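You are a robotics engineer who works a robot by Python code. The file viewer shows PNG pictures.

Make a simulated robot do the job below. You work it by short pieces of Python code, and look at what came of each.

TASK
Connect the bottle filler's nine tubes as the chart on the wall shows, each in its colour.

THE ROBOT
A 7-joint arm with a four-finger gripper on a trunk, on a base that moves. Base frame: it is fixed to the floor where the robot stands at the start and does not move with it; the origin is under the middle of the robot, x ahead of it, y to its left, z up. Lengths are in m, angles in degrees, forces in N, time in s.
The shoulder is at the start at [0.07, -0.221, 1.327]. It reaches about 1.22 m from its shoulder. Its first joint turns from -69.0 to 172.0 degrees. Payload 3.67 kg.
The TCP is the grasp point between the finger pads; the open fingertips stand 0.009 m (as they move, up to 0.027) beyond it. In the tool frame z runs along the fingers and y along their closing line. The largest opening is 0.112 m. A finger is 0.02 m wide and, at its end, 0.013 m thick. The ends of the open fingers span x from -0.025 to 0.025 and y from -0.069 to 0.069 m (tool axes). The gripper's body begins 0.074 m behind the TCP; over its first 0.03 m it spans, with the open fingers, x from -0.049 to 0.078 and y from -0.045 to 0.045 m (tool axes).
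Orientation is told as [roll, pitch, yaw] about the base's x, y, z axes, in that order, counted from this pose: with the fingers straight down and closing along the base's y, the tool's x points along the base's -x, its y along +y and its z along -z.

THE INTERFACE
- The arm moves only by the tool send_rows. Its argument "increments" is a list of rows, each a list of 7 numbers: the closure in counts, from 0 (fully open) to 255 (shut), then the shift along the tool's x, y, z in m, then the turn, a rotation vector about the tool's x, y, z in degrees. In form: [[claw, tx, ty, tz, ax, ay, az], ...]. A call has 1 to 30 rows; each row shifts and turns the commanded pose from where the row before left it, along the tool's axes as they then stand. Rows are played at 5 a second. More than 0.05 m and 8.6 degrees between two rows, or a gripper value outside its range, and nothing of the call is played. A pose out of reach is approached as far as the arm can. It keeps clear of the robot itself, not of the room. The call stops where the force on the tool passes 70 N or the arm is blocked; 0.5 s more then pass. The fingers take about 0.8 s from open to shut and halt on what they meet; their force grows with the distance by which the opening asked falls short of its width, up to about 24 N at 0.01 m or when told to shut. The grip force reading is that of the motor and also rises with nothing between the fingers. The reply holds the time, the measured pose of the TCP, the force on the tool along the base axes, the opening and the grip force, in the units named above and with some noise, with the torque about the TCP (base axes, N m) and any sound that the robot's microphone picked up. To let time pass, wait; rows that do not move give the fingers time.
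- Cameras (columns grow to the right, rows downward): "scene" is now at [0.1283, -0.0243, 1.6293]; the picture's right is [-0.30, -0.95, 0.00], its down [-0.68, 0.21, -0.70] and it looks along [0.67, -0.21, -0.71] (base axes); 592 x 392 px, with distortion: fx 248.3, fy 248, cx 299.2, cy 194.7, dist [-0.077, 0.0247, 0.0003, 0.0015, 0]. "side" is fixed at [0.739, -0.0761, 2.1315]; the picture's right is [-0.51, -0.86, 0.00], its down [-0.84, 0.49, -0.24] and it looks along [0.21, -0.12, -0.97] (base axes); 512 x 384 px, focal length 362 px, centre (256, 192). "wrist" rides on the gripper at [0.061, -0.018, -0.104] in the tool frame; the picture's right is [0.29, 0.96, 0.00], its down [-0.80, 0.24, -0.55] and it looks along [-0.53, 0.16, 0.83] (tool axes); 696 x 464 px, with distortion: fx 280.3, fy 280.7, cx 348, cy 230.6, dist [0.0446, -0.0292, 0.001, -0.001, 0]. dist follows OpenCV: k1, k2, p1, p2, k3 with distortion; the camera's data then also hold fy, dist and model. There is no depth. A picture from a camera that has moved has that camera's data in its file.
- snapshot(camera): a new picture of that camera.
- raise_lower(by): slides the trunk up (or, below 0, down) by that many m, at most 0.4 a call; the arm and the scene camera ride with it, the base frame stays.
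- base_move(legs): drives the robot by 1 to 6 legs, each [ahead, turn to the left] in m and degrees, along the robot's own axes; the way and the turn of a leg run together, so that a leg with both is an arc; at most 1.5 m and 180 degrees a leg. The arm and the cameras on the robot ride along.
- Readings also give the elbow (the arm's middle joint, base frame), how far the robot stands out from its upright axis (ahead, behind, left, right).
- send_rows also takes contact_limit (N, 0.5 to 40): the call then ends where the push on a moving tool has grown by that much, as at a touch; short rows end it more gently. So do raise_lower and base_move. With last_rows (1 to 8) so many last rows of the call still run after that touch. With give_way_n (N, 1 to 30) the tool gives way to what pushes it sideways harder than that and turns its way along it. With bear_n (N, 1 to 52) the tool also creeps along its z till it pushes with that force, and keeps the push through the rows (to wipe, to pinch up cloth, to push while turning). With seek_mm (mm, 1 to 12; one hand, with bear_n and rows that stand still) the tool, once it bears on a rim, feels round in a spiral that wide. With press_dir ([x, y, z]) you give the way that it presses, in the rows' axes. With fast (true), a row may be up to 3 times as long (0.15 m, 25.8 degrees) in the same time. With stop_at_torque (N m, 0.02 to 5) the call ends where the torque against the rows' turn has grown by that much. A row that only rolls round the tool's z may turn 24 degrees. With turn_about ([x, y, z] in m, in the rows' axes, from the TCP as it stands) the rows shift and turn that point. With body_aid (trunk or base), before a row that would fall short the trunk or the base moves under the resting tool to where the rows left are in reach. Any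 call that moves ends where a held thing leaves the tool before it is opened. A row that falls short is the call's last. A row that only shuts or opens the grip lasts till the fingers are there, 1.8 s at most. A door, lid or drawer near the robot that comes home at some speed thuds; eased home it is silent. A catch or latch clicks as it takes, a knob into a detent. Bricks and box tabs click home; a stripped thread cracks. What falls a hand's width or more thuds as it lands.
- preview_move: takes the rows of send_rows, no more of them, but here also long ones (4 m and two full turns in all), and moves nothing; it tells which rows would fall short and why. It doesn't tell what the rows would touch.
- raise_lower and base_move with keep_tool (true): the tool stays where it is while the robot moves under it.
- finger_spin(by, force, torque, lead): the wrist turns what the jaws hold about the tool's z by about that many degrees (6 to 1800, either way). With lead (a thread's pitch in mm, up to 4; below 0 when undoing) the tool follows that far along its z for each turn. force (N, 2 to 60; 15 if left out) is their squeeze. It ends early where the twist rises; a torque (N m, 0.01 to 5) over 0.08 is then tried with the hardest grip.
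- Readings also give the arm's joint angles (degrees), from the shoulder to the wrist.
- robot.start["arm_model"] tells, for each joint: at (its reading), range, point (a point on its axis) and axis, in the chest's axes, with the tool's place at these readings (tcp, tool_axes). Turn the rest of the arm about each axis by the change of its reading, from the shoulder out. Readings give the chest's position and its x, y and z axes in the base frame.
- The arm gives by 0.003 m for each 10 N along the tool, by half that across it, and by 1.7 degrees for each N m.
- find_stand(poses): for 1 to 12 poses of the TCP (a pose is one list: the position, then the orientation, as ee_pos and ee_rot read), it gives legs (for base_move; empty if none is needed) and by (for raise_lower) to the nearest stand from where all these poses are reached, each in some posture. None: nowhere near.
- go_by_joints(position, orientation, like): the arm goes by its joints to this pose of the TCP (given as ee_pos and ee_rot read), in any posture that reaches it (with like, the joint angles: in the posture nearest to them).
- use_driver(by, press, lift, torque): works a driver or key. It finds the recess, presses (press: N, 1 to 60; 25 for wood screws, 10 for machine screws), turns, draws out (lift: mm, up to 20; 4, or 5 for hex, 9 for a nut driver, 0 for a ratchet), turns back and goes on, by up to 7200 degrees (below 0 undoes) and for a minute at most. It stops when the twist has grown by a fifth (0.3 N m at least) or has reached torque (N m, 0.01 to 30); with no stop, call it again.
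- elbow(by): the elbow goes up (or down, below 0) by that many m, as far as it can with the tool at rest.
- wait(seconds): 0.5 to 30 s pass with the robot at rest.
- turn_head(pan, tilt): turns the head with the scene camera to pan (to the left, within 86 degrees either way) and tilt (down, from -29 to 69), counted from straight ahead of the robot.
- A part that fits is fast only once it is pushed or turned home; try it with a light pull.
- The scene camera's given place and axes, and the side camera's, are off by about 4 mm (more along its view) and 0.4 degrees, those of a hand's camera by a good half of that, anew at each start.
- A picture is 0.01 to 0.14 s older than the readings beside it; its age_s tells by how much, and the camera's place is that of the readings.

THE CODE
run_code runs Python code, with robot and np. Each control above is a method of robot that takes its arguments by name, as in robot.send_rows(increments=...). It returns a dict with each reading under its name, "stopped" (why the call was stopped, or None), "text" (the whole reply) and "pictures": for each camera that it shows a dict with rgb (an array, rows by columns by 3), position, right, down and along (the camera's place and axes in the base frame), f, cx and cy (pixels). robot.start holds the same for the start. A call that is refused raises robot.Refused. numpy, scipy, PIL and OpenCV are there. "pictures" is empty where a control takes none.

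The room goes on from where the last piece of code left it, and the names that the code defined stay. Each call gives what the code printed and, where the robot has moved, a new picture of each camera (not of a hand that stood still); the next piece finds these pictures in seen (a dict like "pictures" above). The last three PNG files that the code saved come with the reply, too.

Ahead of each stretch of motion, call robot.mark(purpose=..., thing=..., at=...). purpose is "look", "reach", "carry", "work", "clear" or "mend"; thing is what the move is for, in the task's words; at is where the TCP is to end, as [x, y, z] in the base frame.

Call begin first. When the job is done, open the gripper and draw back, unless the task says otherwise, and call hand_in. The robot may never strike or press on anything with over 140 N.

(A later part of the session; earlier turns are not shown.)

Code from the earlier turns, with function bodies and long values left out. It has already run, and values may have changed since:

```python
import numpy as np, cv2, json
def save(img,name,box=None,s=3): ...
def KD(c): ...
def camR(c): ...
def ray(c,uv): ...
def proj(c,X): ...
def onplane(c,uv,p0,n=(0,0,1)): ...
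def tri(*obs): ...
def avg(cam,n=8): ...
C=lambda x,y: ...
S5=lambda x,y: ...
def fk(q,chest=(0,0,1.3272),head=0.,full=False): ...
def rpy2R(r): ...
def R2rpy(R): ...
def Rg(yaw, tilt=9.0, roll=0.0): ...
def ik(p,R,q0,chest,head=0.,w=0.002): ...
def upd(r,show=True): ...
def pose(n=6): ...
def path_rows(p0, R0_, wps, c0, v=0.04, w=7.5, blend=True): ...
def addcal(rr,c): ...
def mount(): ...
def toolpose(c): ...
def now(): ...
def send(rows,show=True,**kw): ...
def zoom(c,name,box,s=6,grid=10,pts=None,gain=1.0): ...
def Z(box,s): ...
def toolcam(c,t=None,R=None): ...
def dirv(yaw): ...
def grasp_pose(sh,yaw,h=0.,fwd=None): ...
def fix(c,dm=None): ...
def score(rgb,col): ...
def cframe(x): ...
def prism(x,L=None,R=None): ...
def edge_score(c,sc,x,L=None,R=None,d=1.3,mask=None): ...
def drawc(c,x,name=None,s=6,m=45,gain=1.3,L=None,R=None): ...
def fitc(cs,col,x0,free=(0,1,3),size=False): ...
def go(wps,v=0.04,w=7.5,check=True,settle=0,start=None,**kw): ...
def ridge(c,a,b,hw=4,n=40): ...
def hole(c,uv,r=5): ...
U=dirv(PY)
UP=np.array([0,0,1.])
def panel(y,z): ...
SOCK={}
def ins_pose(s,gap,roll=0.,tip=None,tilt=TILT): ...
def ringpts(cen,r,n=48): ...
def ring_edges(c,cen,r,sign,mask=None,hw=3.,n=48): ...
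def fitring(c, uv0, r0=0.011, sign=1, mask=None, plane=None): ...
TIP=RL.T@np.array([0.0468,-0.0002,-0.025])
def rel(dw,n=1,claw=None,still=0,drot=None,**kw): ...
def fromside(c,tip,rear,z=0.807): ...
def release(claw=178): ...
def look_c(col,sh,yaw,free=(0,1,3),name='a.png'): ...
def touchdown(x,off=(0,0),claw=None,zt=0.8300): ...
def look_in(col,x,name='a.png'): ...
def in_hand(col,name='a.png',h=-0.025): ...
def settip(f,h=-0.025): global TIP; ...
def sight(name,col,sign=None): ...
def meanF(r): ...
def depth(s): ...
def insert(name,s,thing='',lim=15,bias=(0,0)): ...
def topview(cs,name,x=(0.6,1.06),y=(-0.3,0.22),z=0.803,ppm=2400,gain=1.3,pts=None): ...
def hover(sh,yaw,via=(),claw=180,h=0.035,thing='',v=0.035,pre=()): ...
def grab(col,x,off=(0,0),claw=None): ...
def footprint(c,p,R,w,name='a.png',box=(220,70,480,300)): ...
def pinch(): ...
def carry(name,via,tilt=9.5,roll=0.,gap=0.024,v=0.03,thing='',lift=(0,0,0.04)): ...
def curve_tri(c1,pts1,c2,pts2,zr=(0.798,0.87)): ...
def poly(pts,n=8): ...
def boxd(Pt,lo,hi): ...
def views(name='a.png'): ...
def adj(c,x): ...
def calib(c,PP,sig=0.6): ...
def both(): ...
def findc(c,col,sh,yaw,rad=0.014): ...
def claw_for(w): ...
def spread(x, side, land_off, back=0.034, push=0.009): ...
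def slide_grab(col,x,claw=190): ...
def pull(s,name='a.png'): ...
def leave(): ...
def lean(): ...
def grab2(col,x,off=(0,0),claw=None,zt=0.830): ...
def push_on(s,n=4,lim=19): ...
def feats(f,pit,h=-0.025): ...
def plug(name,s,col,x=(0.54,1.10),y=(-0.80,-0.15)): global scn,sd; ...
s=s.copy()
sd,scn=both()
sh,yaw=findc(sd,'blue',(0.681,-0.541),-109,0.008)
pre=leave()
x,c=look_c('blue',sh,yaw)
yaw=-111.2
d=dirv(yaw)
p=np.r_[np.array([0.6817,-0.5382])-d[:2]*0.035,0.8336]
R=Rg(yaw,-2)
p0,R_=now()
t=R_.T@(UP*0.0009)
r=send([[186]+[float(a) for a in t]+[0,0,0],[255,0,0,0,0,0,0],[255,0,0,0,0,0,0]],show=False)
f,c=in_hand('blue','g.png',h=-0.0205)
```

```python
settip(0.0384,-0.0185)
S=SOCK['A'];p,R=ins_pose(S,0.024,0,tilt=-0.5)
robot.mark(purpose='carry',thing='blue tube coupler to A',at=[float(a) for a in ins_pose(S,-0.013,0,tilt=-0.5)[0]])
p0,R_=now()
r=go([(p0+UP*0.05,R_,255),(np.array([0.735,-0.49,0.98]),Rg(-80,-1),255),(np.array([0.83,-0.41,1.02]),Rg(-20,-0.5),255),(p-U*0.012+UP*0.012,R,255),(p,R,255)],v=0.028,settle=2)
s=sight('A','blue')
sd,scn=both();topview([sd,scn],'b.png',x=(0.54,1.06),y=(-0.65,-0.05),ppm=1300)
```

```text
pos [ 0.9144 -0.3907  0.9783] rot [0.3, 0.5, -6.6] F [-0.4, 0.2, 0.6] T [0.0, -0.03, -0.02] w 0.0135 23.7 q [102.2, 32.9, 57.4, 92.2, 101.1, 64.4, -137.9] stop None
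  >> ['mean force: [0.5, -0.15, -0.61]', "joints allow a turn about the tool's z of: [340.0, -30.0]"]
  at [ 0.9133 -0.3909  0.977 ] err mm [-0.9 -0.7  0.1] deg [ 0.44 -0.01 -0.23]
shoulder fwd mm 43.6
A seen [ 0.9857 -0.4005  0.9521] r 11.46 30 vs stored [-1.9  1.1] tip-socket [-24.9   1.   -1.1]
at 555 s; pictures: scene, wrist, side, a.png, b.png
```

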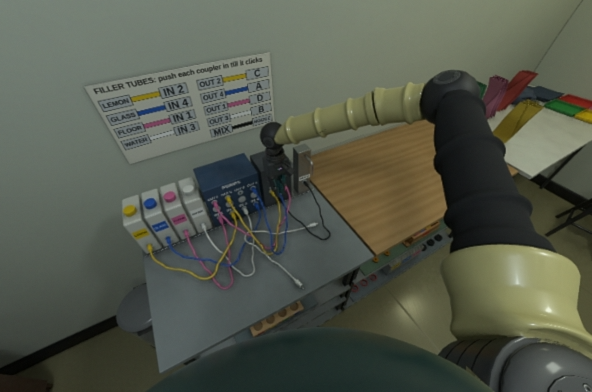

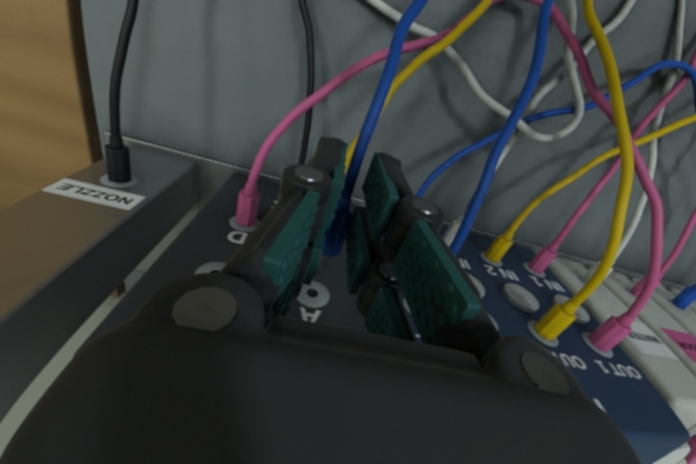

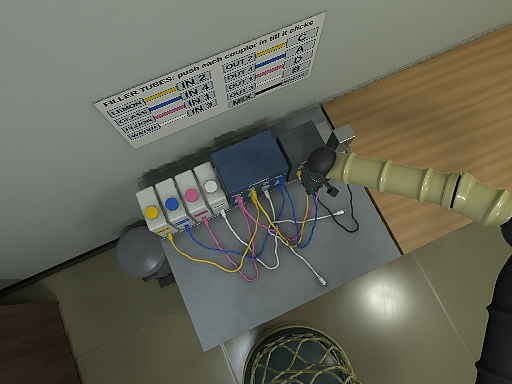

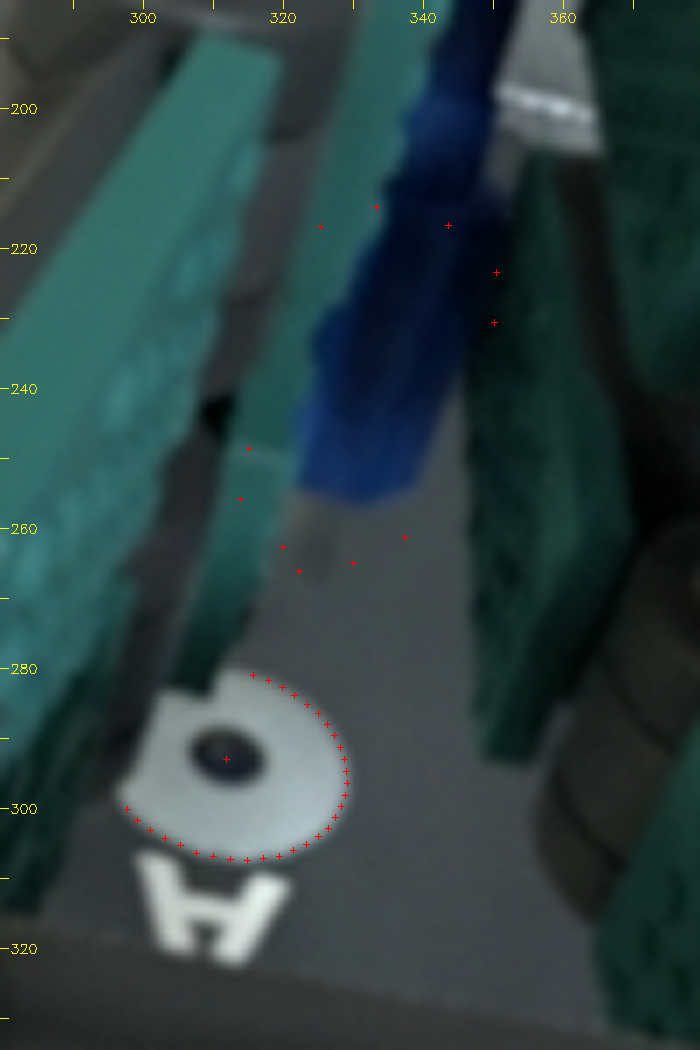

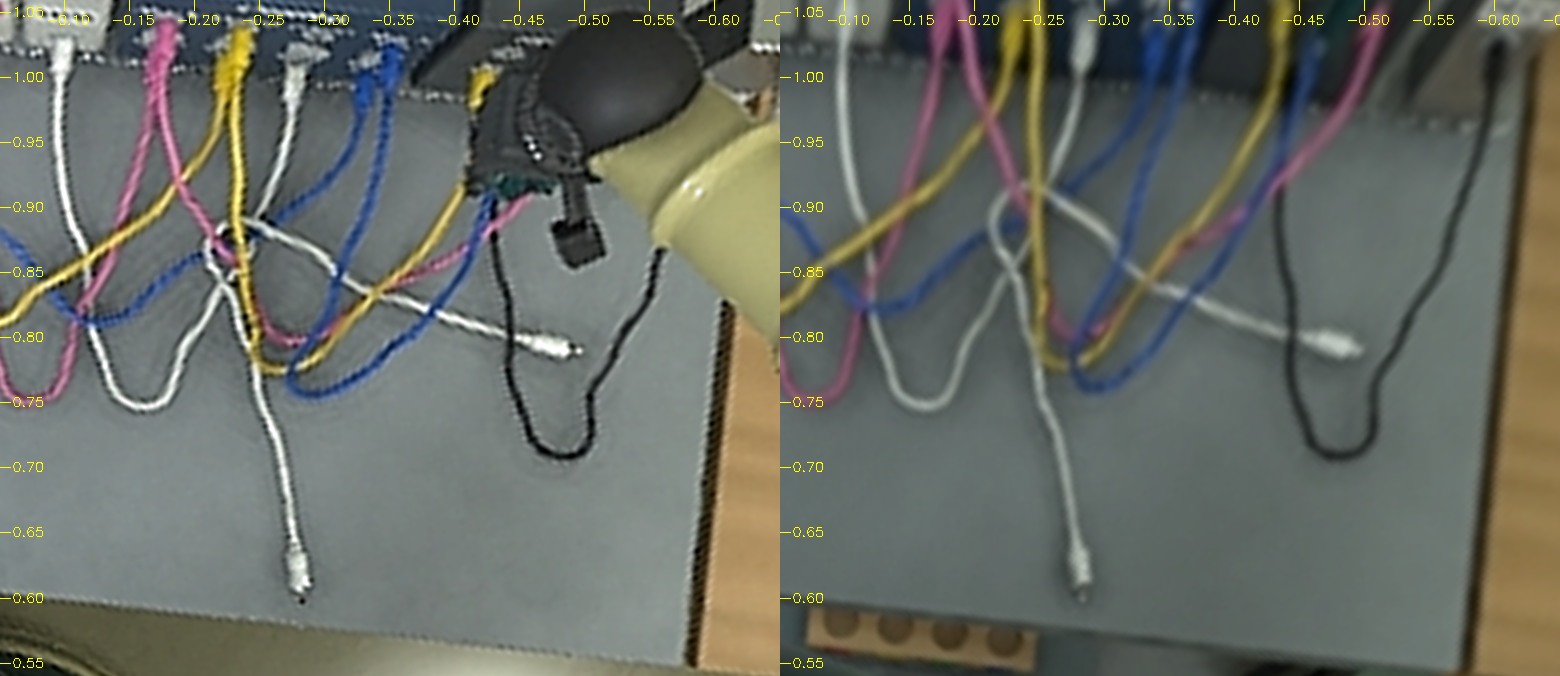

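```python
def insert(name,s,thing='',lim=18,n=13):
    p0,R_=now();e=s-(p0+R_@TIP)
    robot.mark(purpose='work',thing=thing+' tube coupler into '+name,at=[float(a) for a in p0+e+U*0.013])
    t=R_.T@(e-U*0.005);t2=R_.T@U
    r=send([[255]+[float(a) for a in t*k]+[0,0,0] for k in (0.35,0.4,0.25)],show=False)
    r=send([[255]+[float(a) for a in t2*0.002]+[0,0,0]]*n,contact_limit=lim)
    print('depth',depth(s))
    return r
ok=plug('A',s,'blue',x=(0.54,1.06),y=(-0.65,-0.05));print(ok)
```

```text
pos [ 0.9523 -0.3956  0.9772] rot [0.1, 1.5, -6.6] F [-4.8, 0.0, 1.4] T [-0.04, 0.13, 0.01] w 0.0135 23.5 q [100.5, 29.6, 58.6, 84.6, 103.7, 66.5, -142.5] stop stopped in row 13: the force on the tool changed by as much as was asked; the commanded pose now lies on the row's line, as far along as the tool got
  >> ["joints allow a turn about the tool's z of: [340.0, -30.0]", 'heard: snap', "stopped in row 13: the force on the tool changed by as much as was asked; the commanded pose now lies on the row's line, as far along as the tool got"]
depth [14.1  0.4 -3.2]
pull [ 5.084   1.0412 -3.09  ] depth [14.   0.4 -2.3] []
True
at 560 s; pictures: scene, wrist, side, a.png, b.png
```

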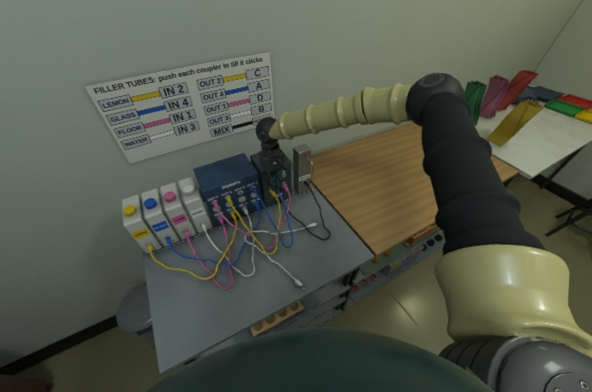

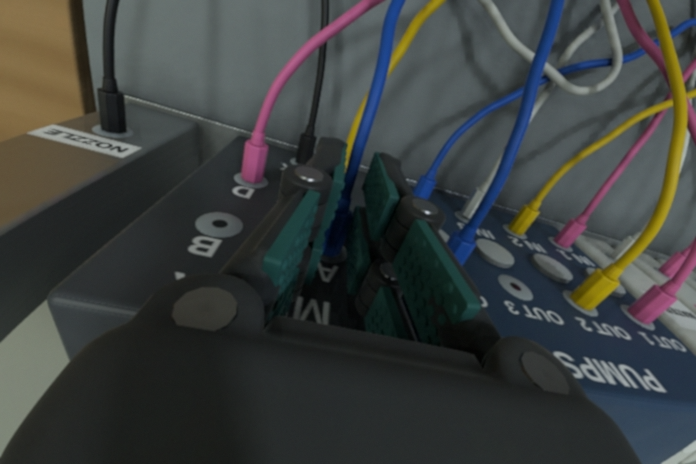

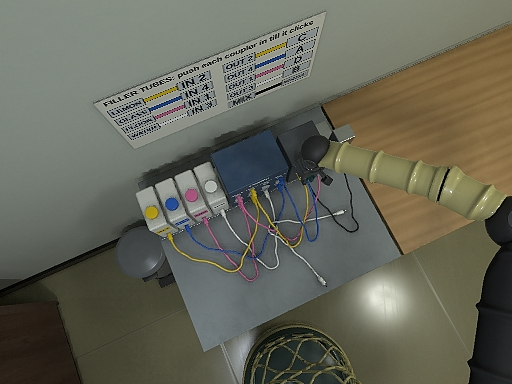

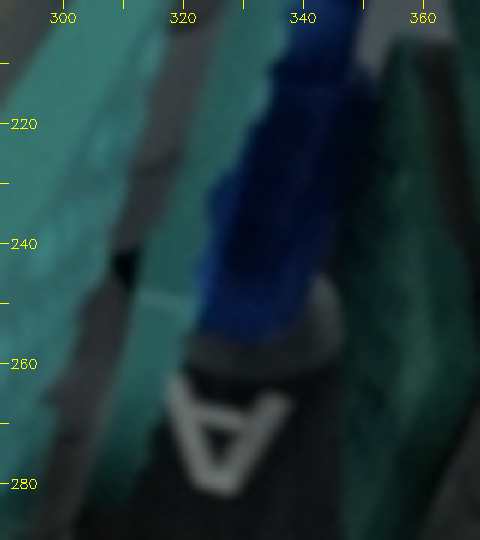

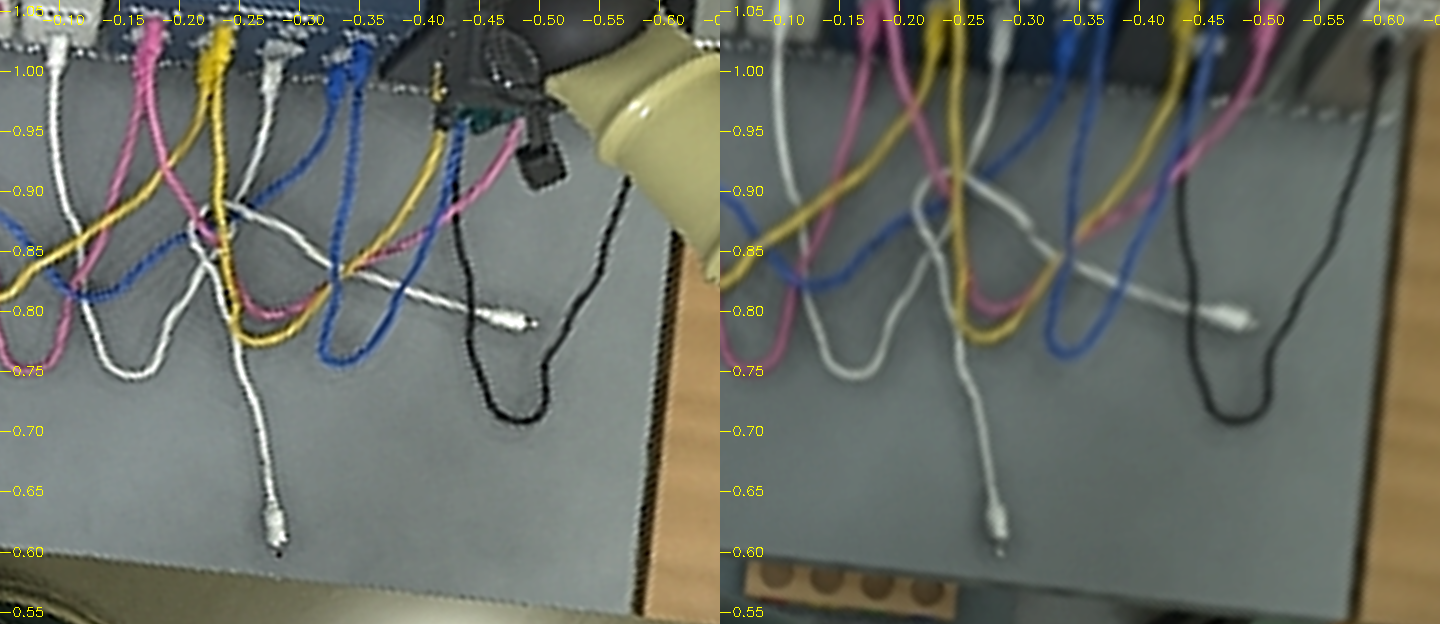

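```python
sh,yaw=findc(sd,'white',(0.613,-0.282),-172,0.008);print(sh,yaw)
r=hover(sh,yaw,pre=leave(),via=[([0.77,-0.33,1.02],-70),([0.665,-0.28,0.92],-150)],claw=182,thing='white')
x,c=look_c('white',sh,yaw)
```

```text
[ 0.609 -0.28   0.809] -172
pos [ 0.6481 -0.2723  0.8656] rot [0.2, -8.3, -172.3] F [-0.7, -0.5, 0.1] T [0.01, 0.0, 0.02] w 0.0314 0.1 q [99.3, 34.1, 47.1, 123.8, 82.7, 58.7, 61.1] stop None
  >> ['mean force: [0.25, 0.16, -0.19]', "joints allow a turn about the tool's z of: [110.0, -230.0]"]
  at [ 0.6457 -0.2731  0.8653] err mm [-1.9  1.4  0.1] deg [-0.28  0.25 -0.5 ]
fit [   0.6087   -0.2798    0.8062 -172.4014    0.        0.    ] 0.385 free [   0.6007   -0.2824    0.7955 -172.7775    0.       -7.876 ] 0.404
at 567 s; pictures: scene, wrist, side, a.png
```

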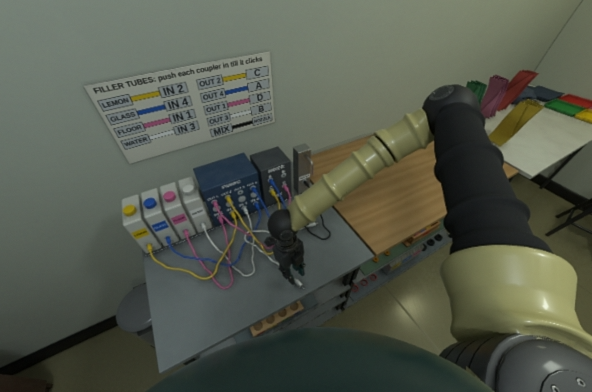

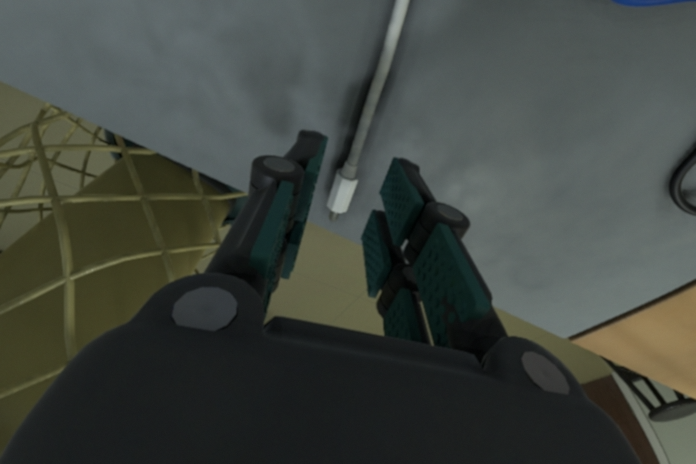

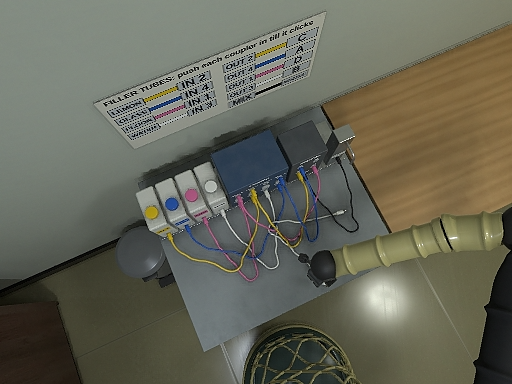

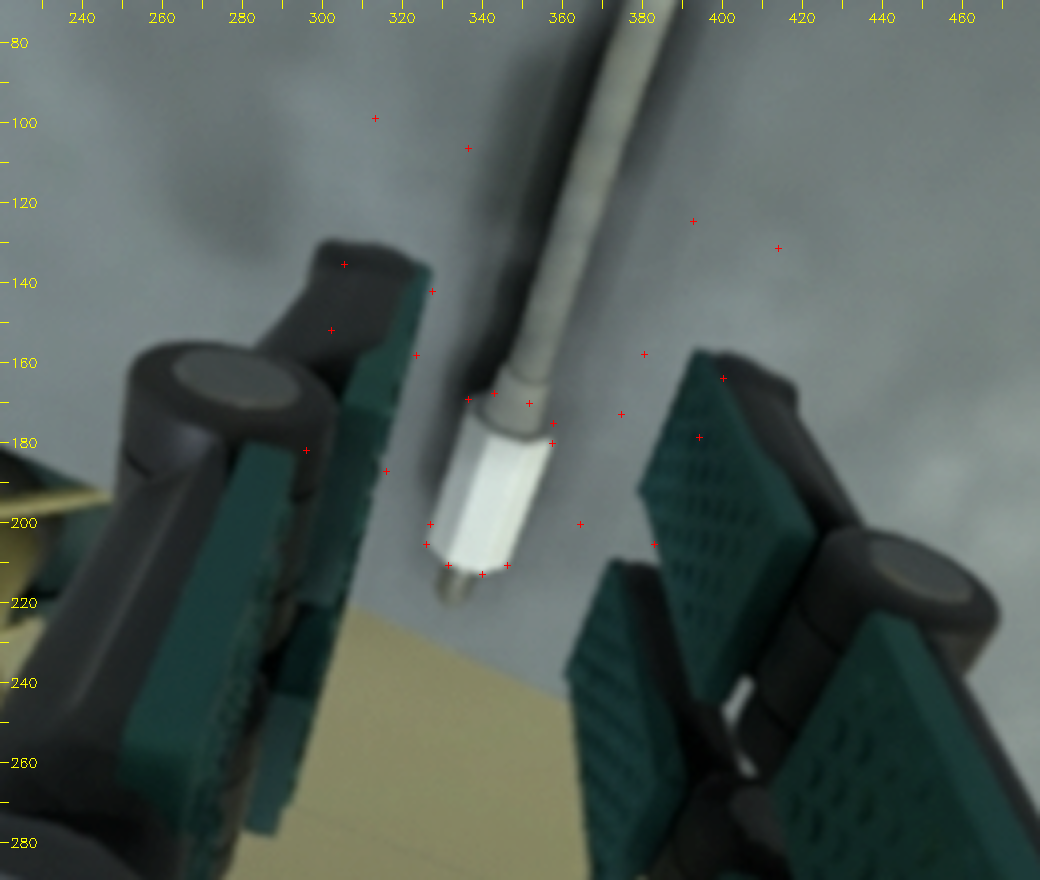

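```python
f,w,c=grab('white',x)
wpsW=[(np.array([0.648,-0.262,0.875]),Rg(-172,8),255),(np.array([0.645,-0.08,0.98]),Rg(-165,8),255),(np.array([0.67,0.06,1.13]),Rg(-120,8),255)]
wpsW2=[(np.array([0.71,0.06,1.26]),Rg(-70,8),255),(np.array([0.775,-0.01,1.345]),Rg(-20,8),255)]
rows=path_rows(*now(),wpsW+wpsW2,255,0.04,7.5);print(len(rows),robot.preview_move(increments=rows)['text'])
```

```text
at [ 0.6471 -0.2752  0.8373] err mm [-0.2 -0.5  0.3] deg [0.14 0.08 0.  ]
pos [ 0.6482 -0.2744  0.831 ] rot [-0.1, -7.8, -172.4] F [0.4, -0.9, 1.2] T [0.0, -0.05, -0.05] w 0.0314 0.2 q [96.4, 33.2, 45.9, 121.4, 79.9, 56.4, 61.3] stop stopped in row 8: the force on the tool changed by as much as was asked; the commanded pose now lies on the row's line, as far along as the tool got
  >> ["joints allow a turn about the tool's z of: [110.0, -230.0]", "stopped in row 8: the force on the tool changed by as much as was asked; the commanded pose now lies on the row's line, as far along as the tool got"]
  at [ 0.6474 -0.2749  0.8297] err mm [ 0.  -0.2  4.7] deg [ 0.06 -0.07  0.01]
width 0.0141 23.7 z 0.8297258316801179 0.8304
shoulder fwd mm 39.4
27 every row is in reach
at 572 s; pictures: scene, wrist, side, g.png
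```

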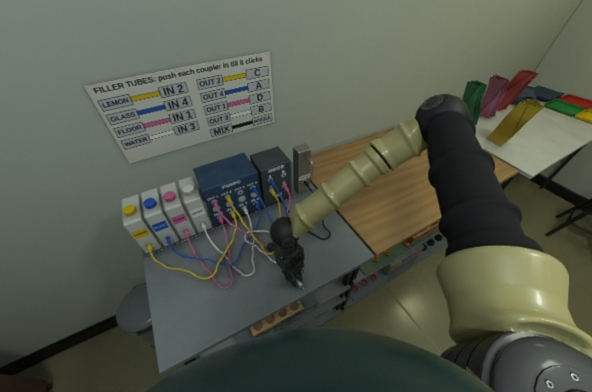

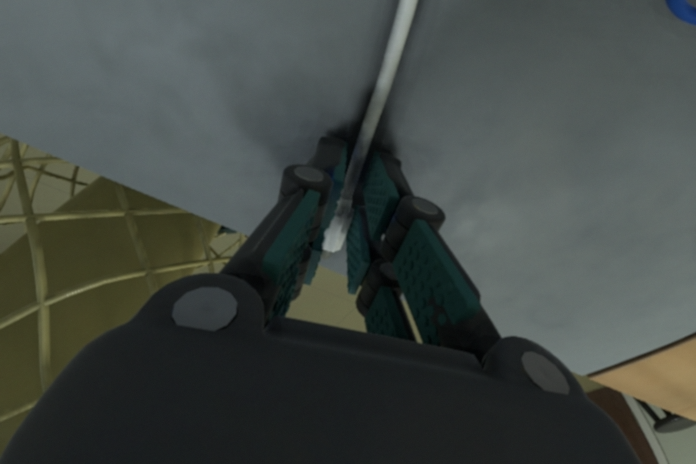

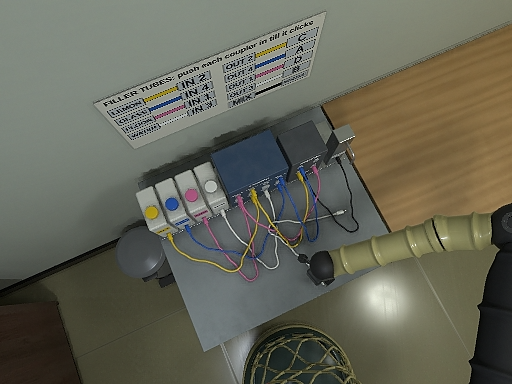

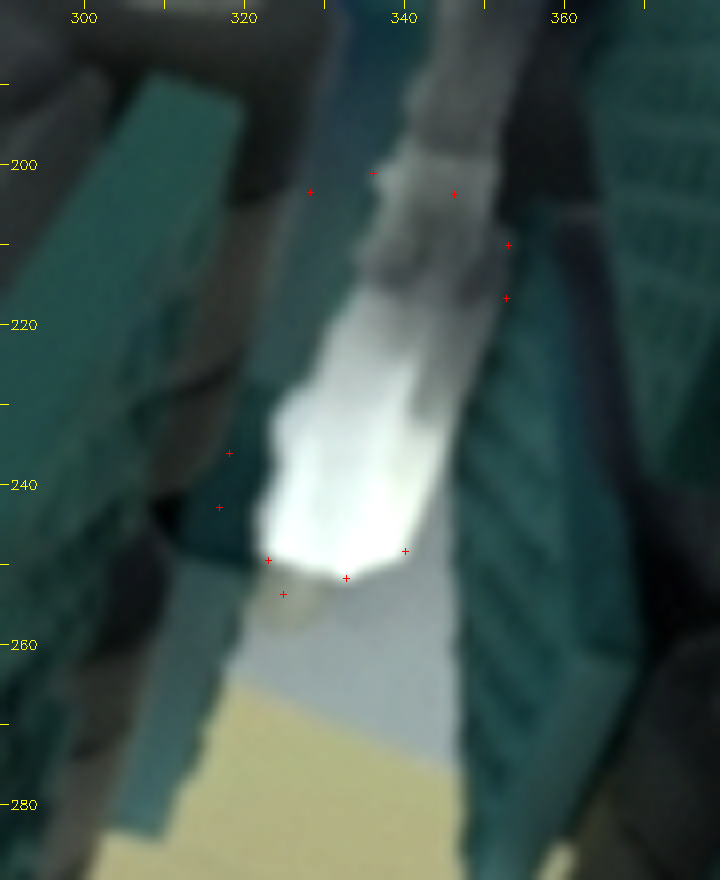

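```python
robot.mark(purpose='carry',thing='white tube coupler to OUT3',at=[float(a) for a in ins_pose(SOCK['OUT3'],-0.013,tilt=8.5)[0]])
r=go(wpsW,v=0.02,settle=2)
sd,scn=both();topview([sd,scn],'b.png',x=(0.54,1.06),y=(-0.55,0.05),ppm=1300)
```

```text
pos [0.6685 0.0607 1.1301] rot [0.1, -8.1, -119.9] F [-0.9, -0.2, -1.1] T [-0.04, 0.03, -0.03] w 0.0141 23.6 q [110.5, 1.9, 77.7, 117.4, 108.1, 77.8, 31.3] stop None
  >> ['mean force: [-0.3, -0.13, -0.08]', "joints allow a turn about the tool's z of: [160.0, -200.0]"]
  at [0.6678 0.0612 1.1281] err mm [-2.2  1.2 -1.9] deg [-0.15 -0.18  0.16]
at 578 s; pictures: scene, wrist, side, b.png
```

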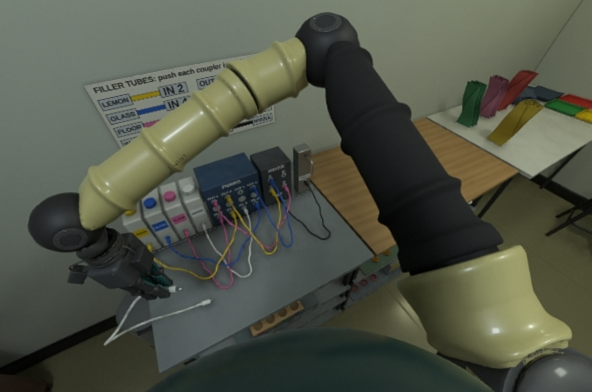

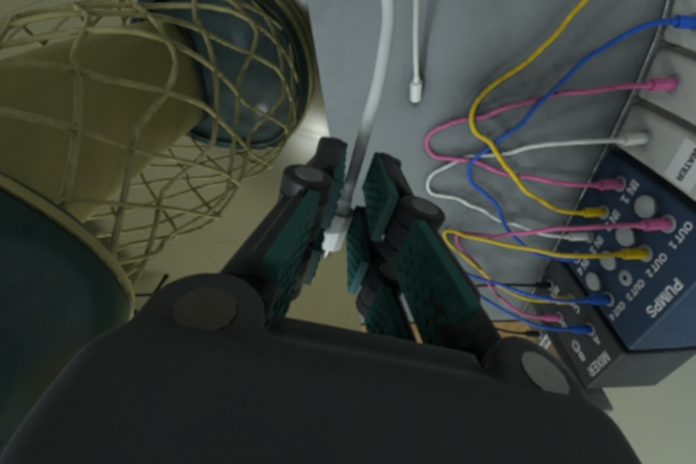

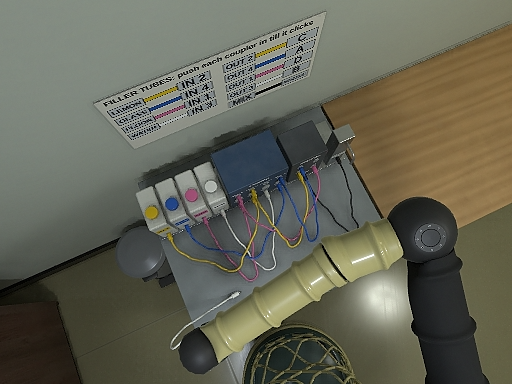

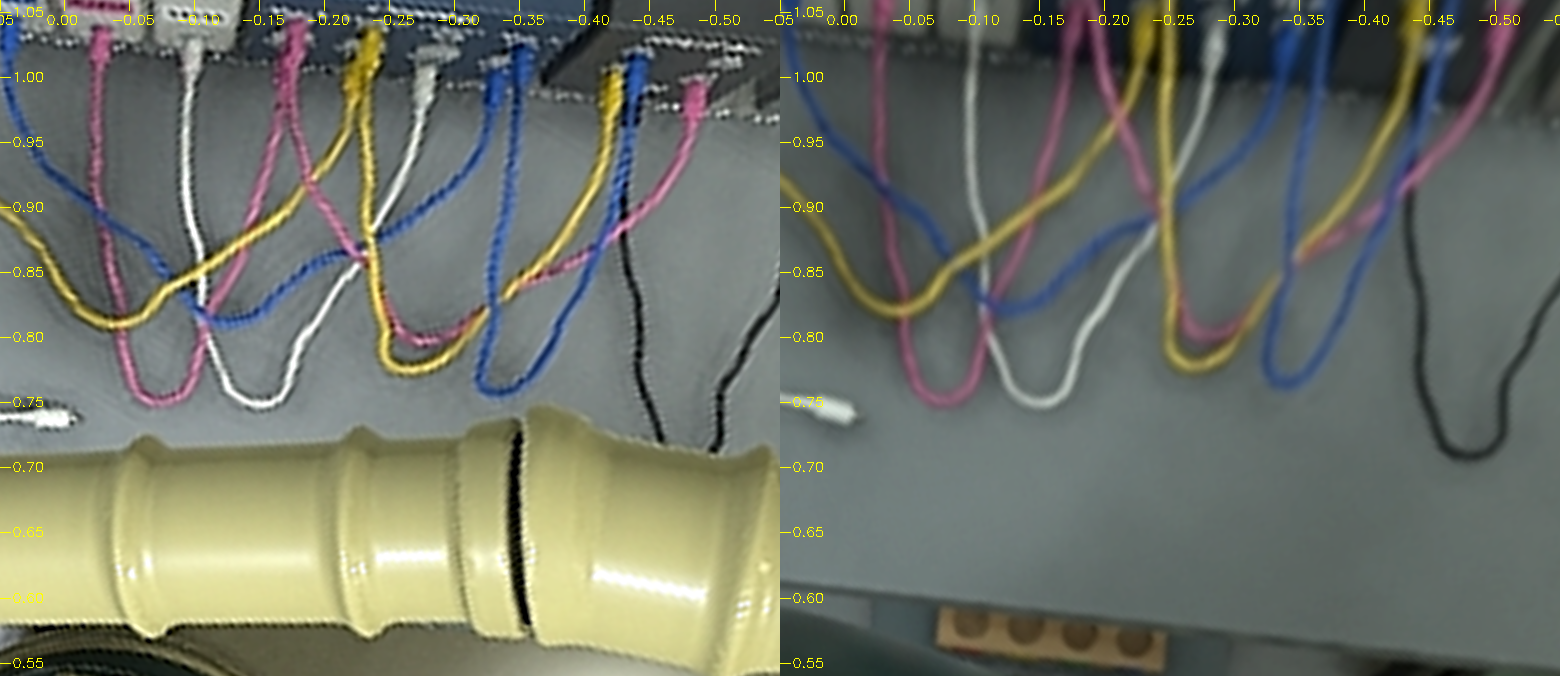

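```python
r=go([(np.array([0.655,0.03,1.27]),Rg(-124,8),255),(np.array([0.62,-0.08,1.35]),Rg(-130,8),255),(np.array([0.575,-0.35,1.35]),Rg(-138,8),255),(np.array([0.56,-0.52,1.345]),Rg(-140,8),255)],v=0.028,settle=3);lean()
sd,scn=both();topview([sd,scn],'b.png',x=(0.48,0.96),y=(-0.70,-0.2),ppm=1400)
```

```text
pos [ 0.561  -0.5214  1.3447] rot [0.0, -8.1, -140.0] F [0.1, -0.7, -0.4] T [-0.04, 0.03, -0.03] w 0.0141 23.8 q [129.2, 72.7, 77.4, 124.7, 113.2, 111.7, -4.8] stop None
  >> ['mean force: [0.03, 0.04, -0.59]', "joints allow a turn about the tool's z of: [180.0, -160.0]"]
  at [ 0.5615 -0.5209  1.3441] err mm [ 1.5 -0.9 -0.9] deg [ 0.03 -0.   -0.02]
['chest position: [0.2006, -0.0008, 1.324]', 'chest axes: [[0.9496, -0.3135, -0.0002], [0.3135, 0.9496, 0.0007], [0.0, -0.0007, 1.0]]']
at 585 s; pictures: scene, wrist, side, b.png
```

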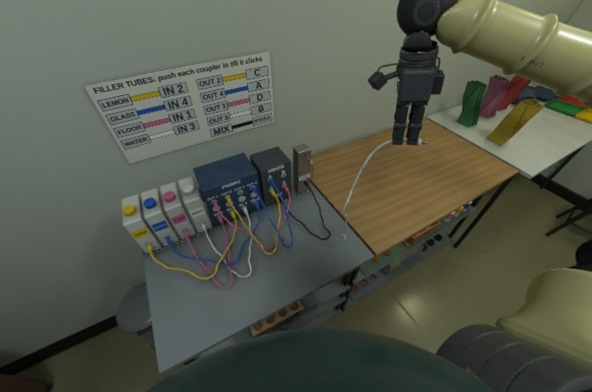

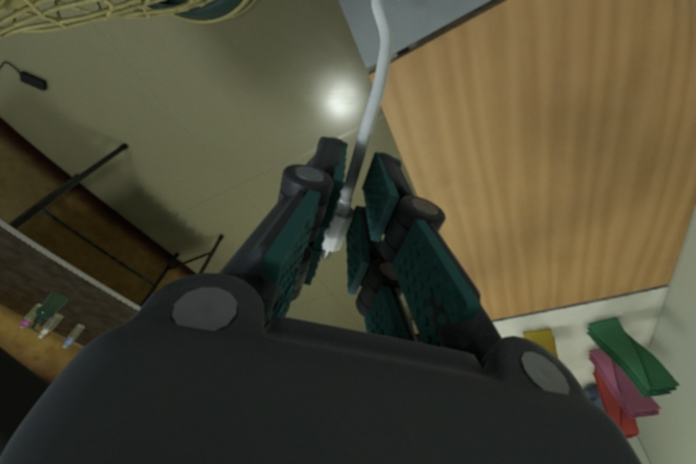

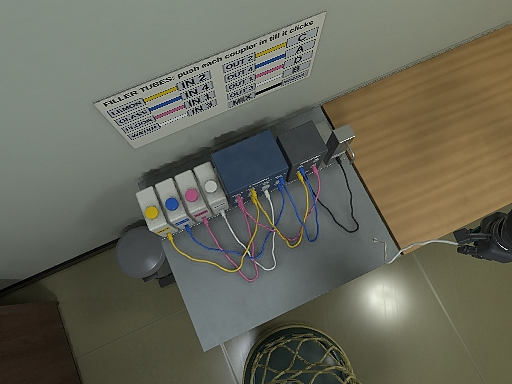

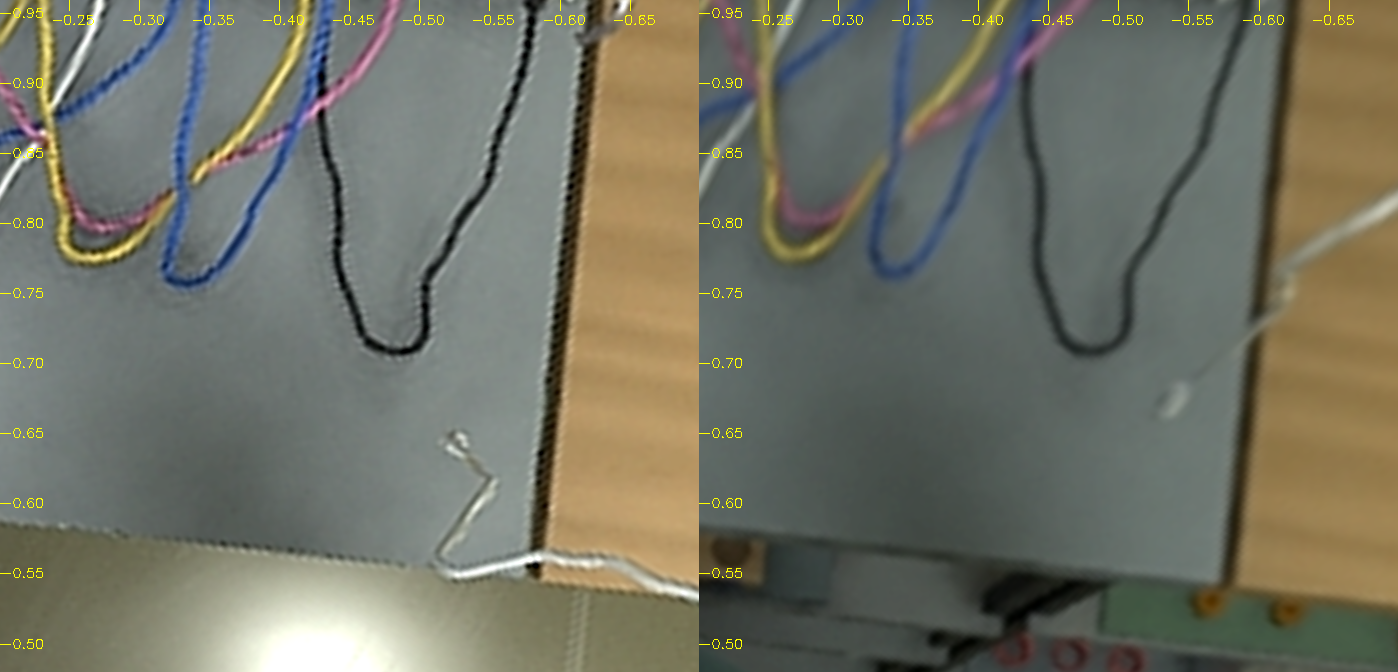

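```python
viaW=[([0.546,-0.495,1.30],-138),([0.555,-0.40,1.24],-132),([0.61,-0.245,1.14],-108),([0.75,-0.195,1.09],-52),([0.86,-0.235,1.03],None)]
p,R=ins_pose(SOCK['OUT3'],0.024,0,tilt=8.5)
rows=path_rows(*now(),[(np.array(a),R if y is None else Rg(y,8),255) for a,y in viaW]+[(p,R,255)],255,0.04,7.5);t=robot.preview_move(increments=rows)['text'];print(len(rows),t);assert t.startswith('every')
r=carry('OUT3',via=viaW,thing='white',lift=(-0.01,0.012,-0.02),v=0.025,tilt=8.5)
s=sight('OUT3','white')
sd,scn=both();topview([sd,scn],'b.png',x=(0.54,1.06),y=(-0.65,-0.05),ppm=1300)
```

```text
26 every row is in reach
pos [ 0.9238 -0.2632  0.9708] rot [0.0, -8.7, -6.5] F [0.4, 0.4, 0.2] T [-0.01, -0.03, 0.01] w 0.0141 24.0 q [93.8, 28.7, 69.7, 98.8, 82.5, 66.8, -119.5] stop None
  >> ['mean force: [0.55, 0.14, 0.05]', "joints allow a turn about the tool's z of: [290.0, -50.0]"]
  at [ 0.924  -0.2644  0.9709] err mm [-0.4 -0.8  2.5] deg [-0.07 -0.23  0.1 ]
shoulder fwd mm 43.6
OUT3 seen [ 1.0004 -0.2729  0.9443] r 11.4 26 vs stored [-0.4  0.5] tip-socket [-24.2  -0.4   2.2]
at 593 s; pictures: scene, wrist, side, a.png, b.png
```

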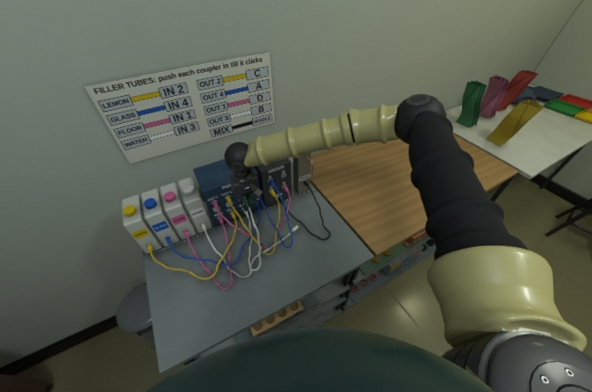

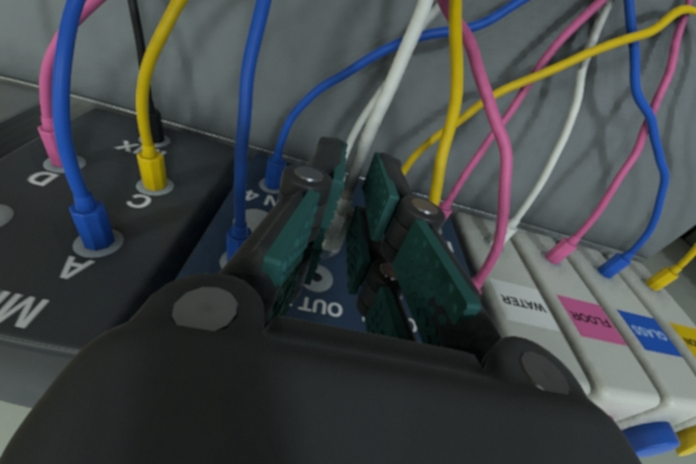

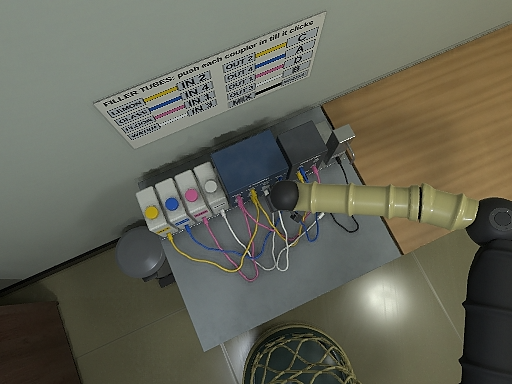

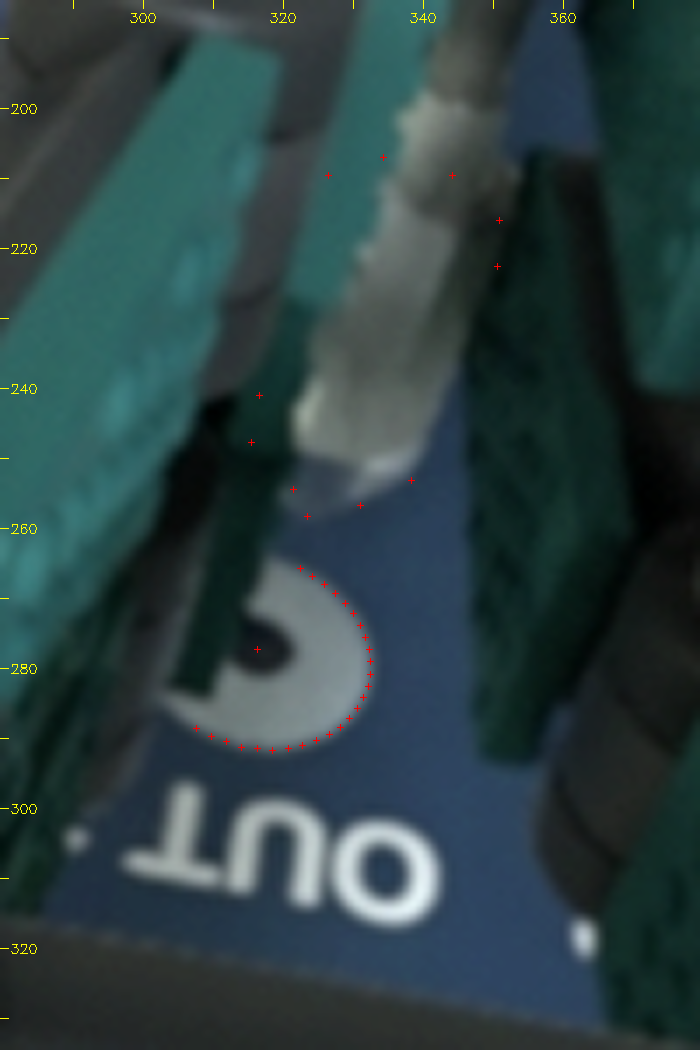

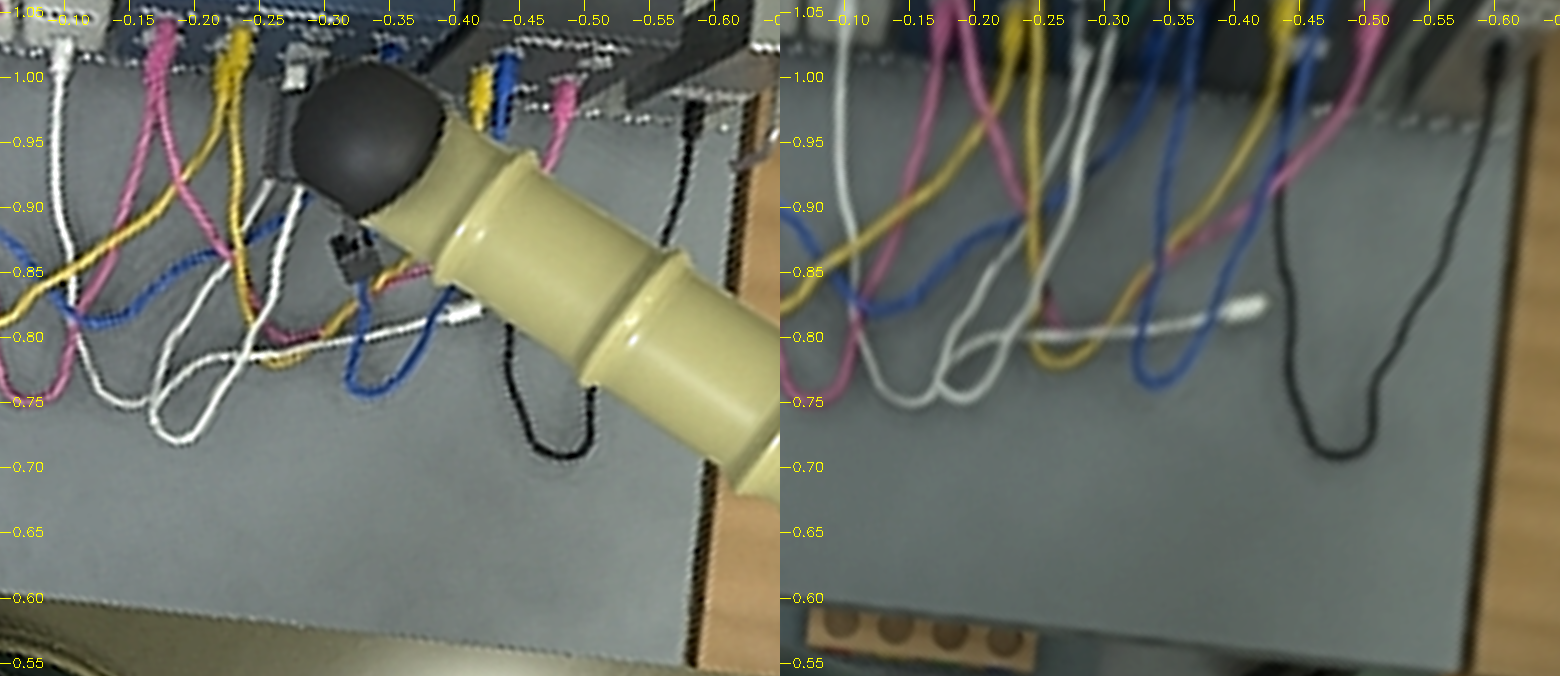

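```python
robot.mark(purpose='mend',thing='white tube, curled with its free end under the blue loop',at=[0.635,-0.37,0.832])
p0,R_=now()
r=go([(p0-U*0.05+UP*0.03,R_,255),(np.array([0.76,-0.17,1.02]),Rg(-50,8),255),(np.array([0.655,-0.17,0.94]),Rg(-95,8),255)],v=0.022,settle=2)
sd,scn=both();topview([sd,scn],'b.png',x=(0.54,1.0),y=(-0.45,0.2),ppm=1200)
```

```text
pos [ 0.6556 -0.167   0.9424] rot [-0.5, -8.0, -94.9] F [0.3, -0.3, 0.4] T [-0.02, 0.04, 0.01] w 0.0141 24.2 q [90.3, 28.4, 68.2, 129.0, 76.6, 81.1, -0.8] stop None
  >> ['mean force: [-0.63, -0.26, -0.29]', "joints allow a turn about the tool's z of: [180.0, -170.0]"]
  at [ 0.6537 -0.1669  0.9416] err mm [-1.3  3.1  1.6] deg [ 0.02  0.44 -0.04]
at 597 s; pictures: scene, wrist, side, b.png
```

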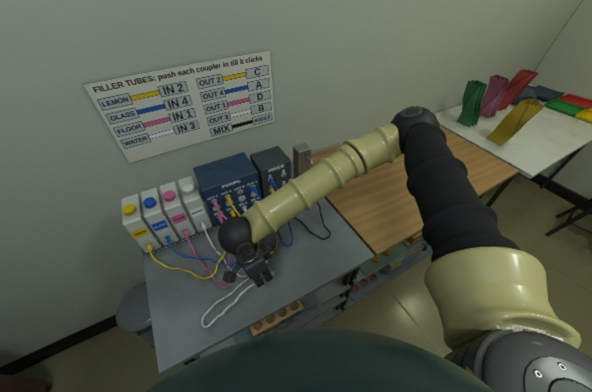

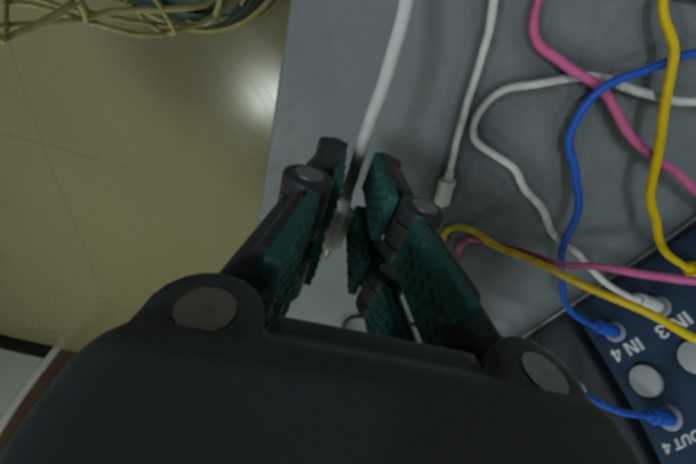

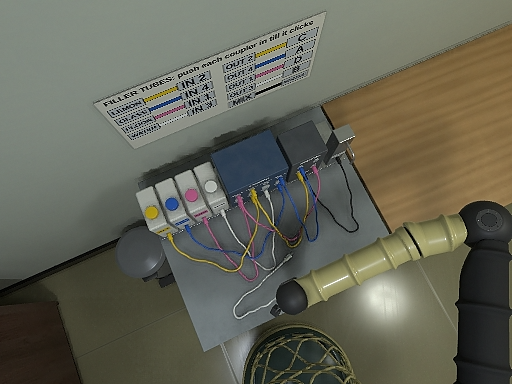

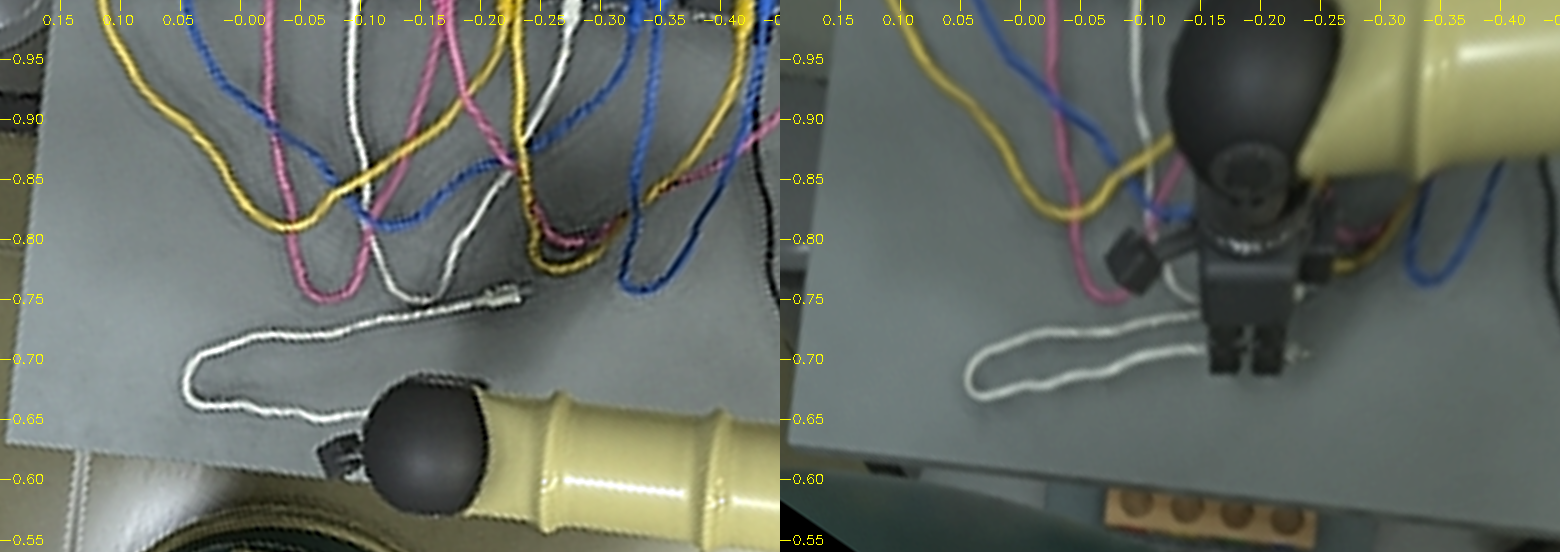

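```python
r=go([(np.array([0.61,-0.205,0.87]),Rg(-114,8),255),(np.array([0.615,-0.29,0.848]),Rg(-112,8),255),(np.array([0.642,-0.355,0.8335]),Rg(-104,8),255)],v=0.018,settle=2)
sd,scn=both();topview([sd,scn],'b.png',x=(0.54,0.9),y=(-0.55,0.05),ppm=1300)
```

```text
pos [ 0.6444 -0.3547  0.8332] rot [0.5, -7.6, -104.1] F [-0.8, 1.2, 0.4] T [-0.03, 0.0, 0.01] w 0.0141 24.0 q [86.8, 47.1, 57.2, 123.8, 64.7, 70.3, -10.6] stop None
  >> ['mean force: [0.01, -0.38, -0.38]', "joints allow a turn about the tool's z of: [190.0, -330.0]"]
  at [ 0.6454 -0.3569  0.8327] err mm [ 3.4 -1.9 -0.8] deg [ 0.3  -0.51 -0.02]
at 600 s; pictures: scene, wrist, side, b.png
```

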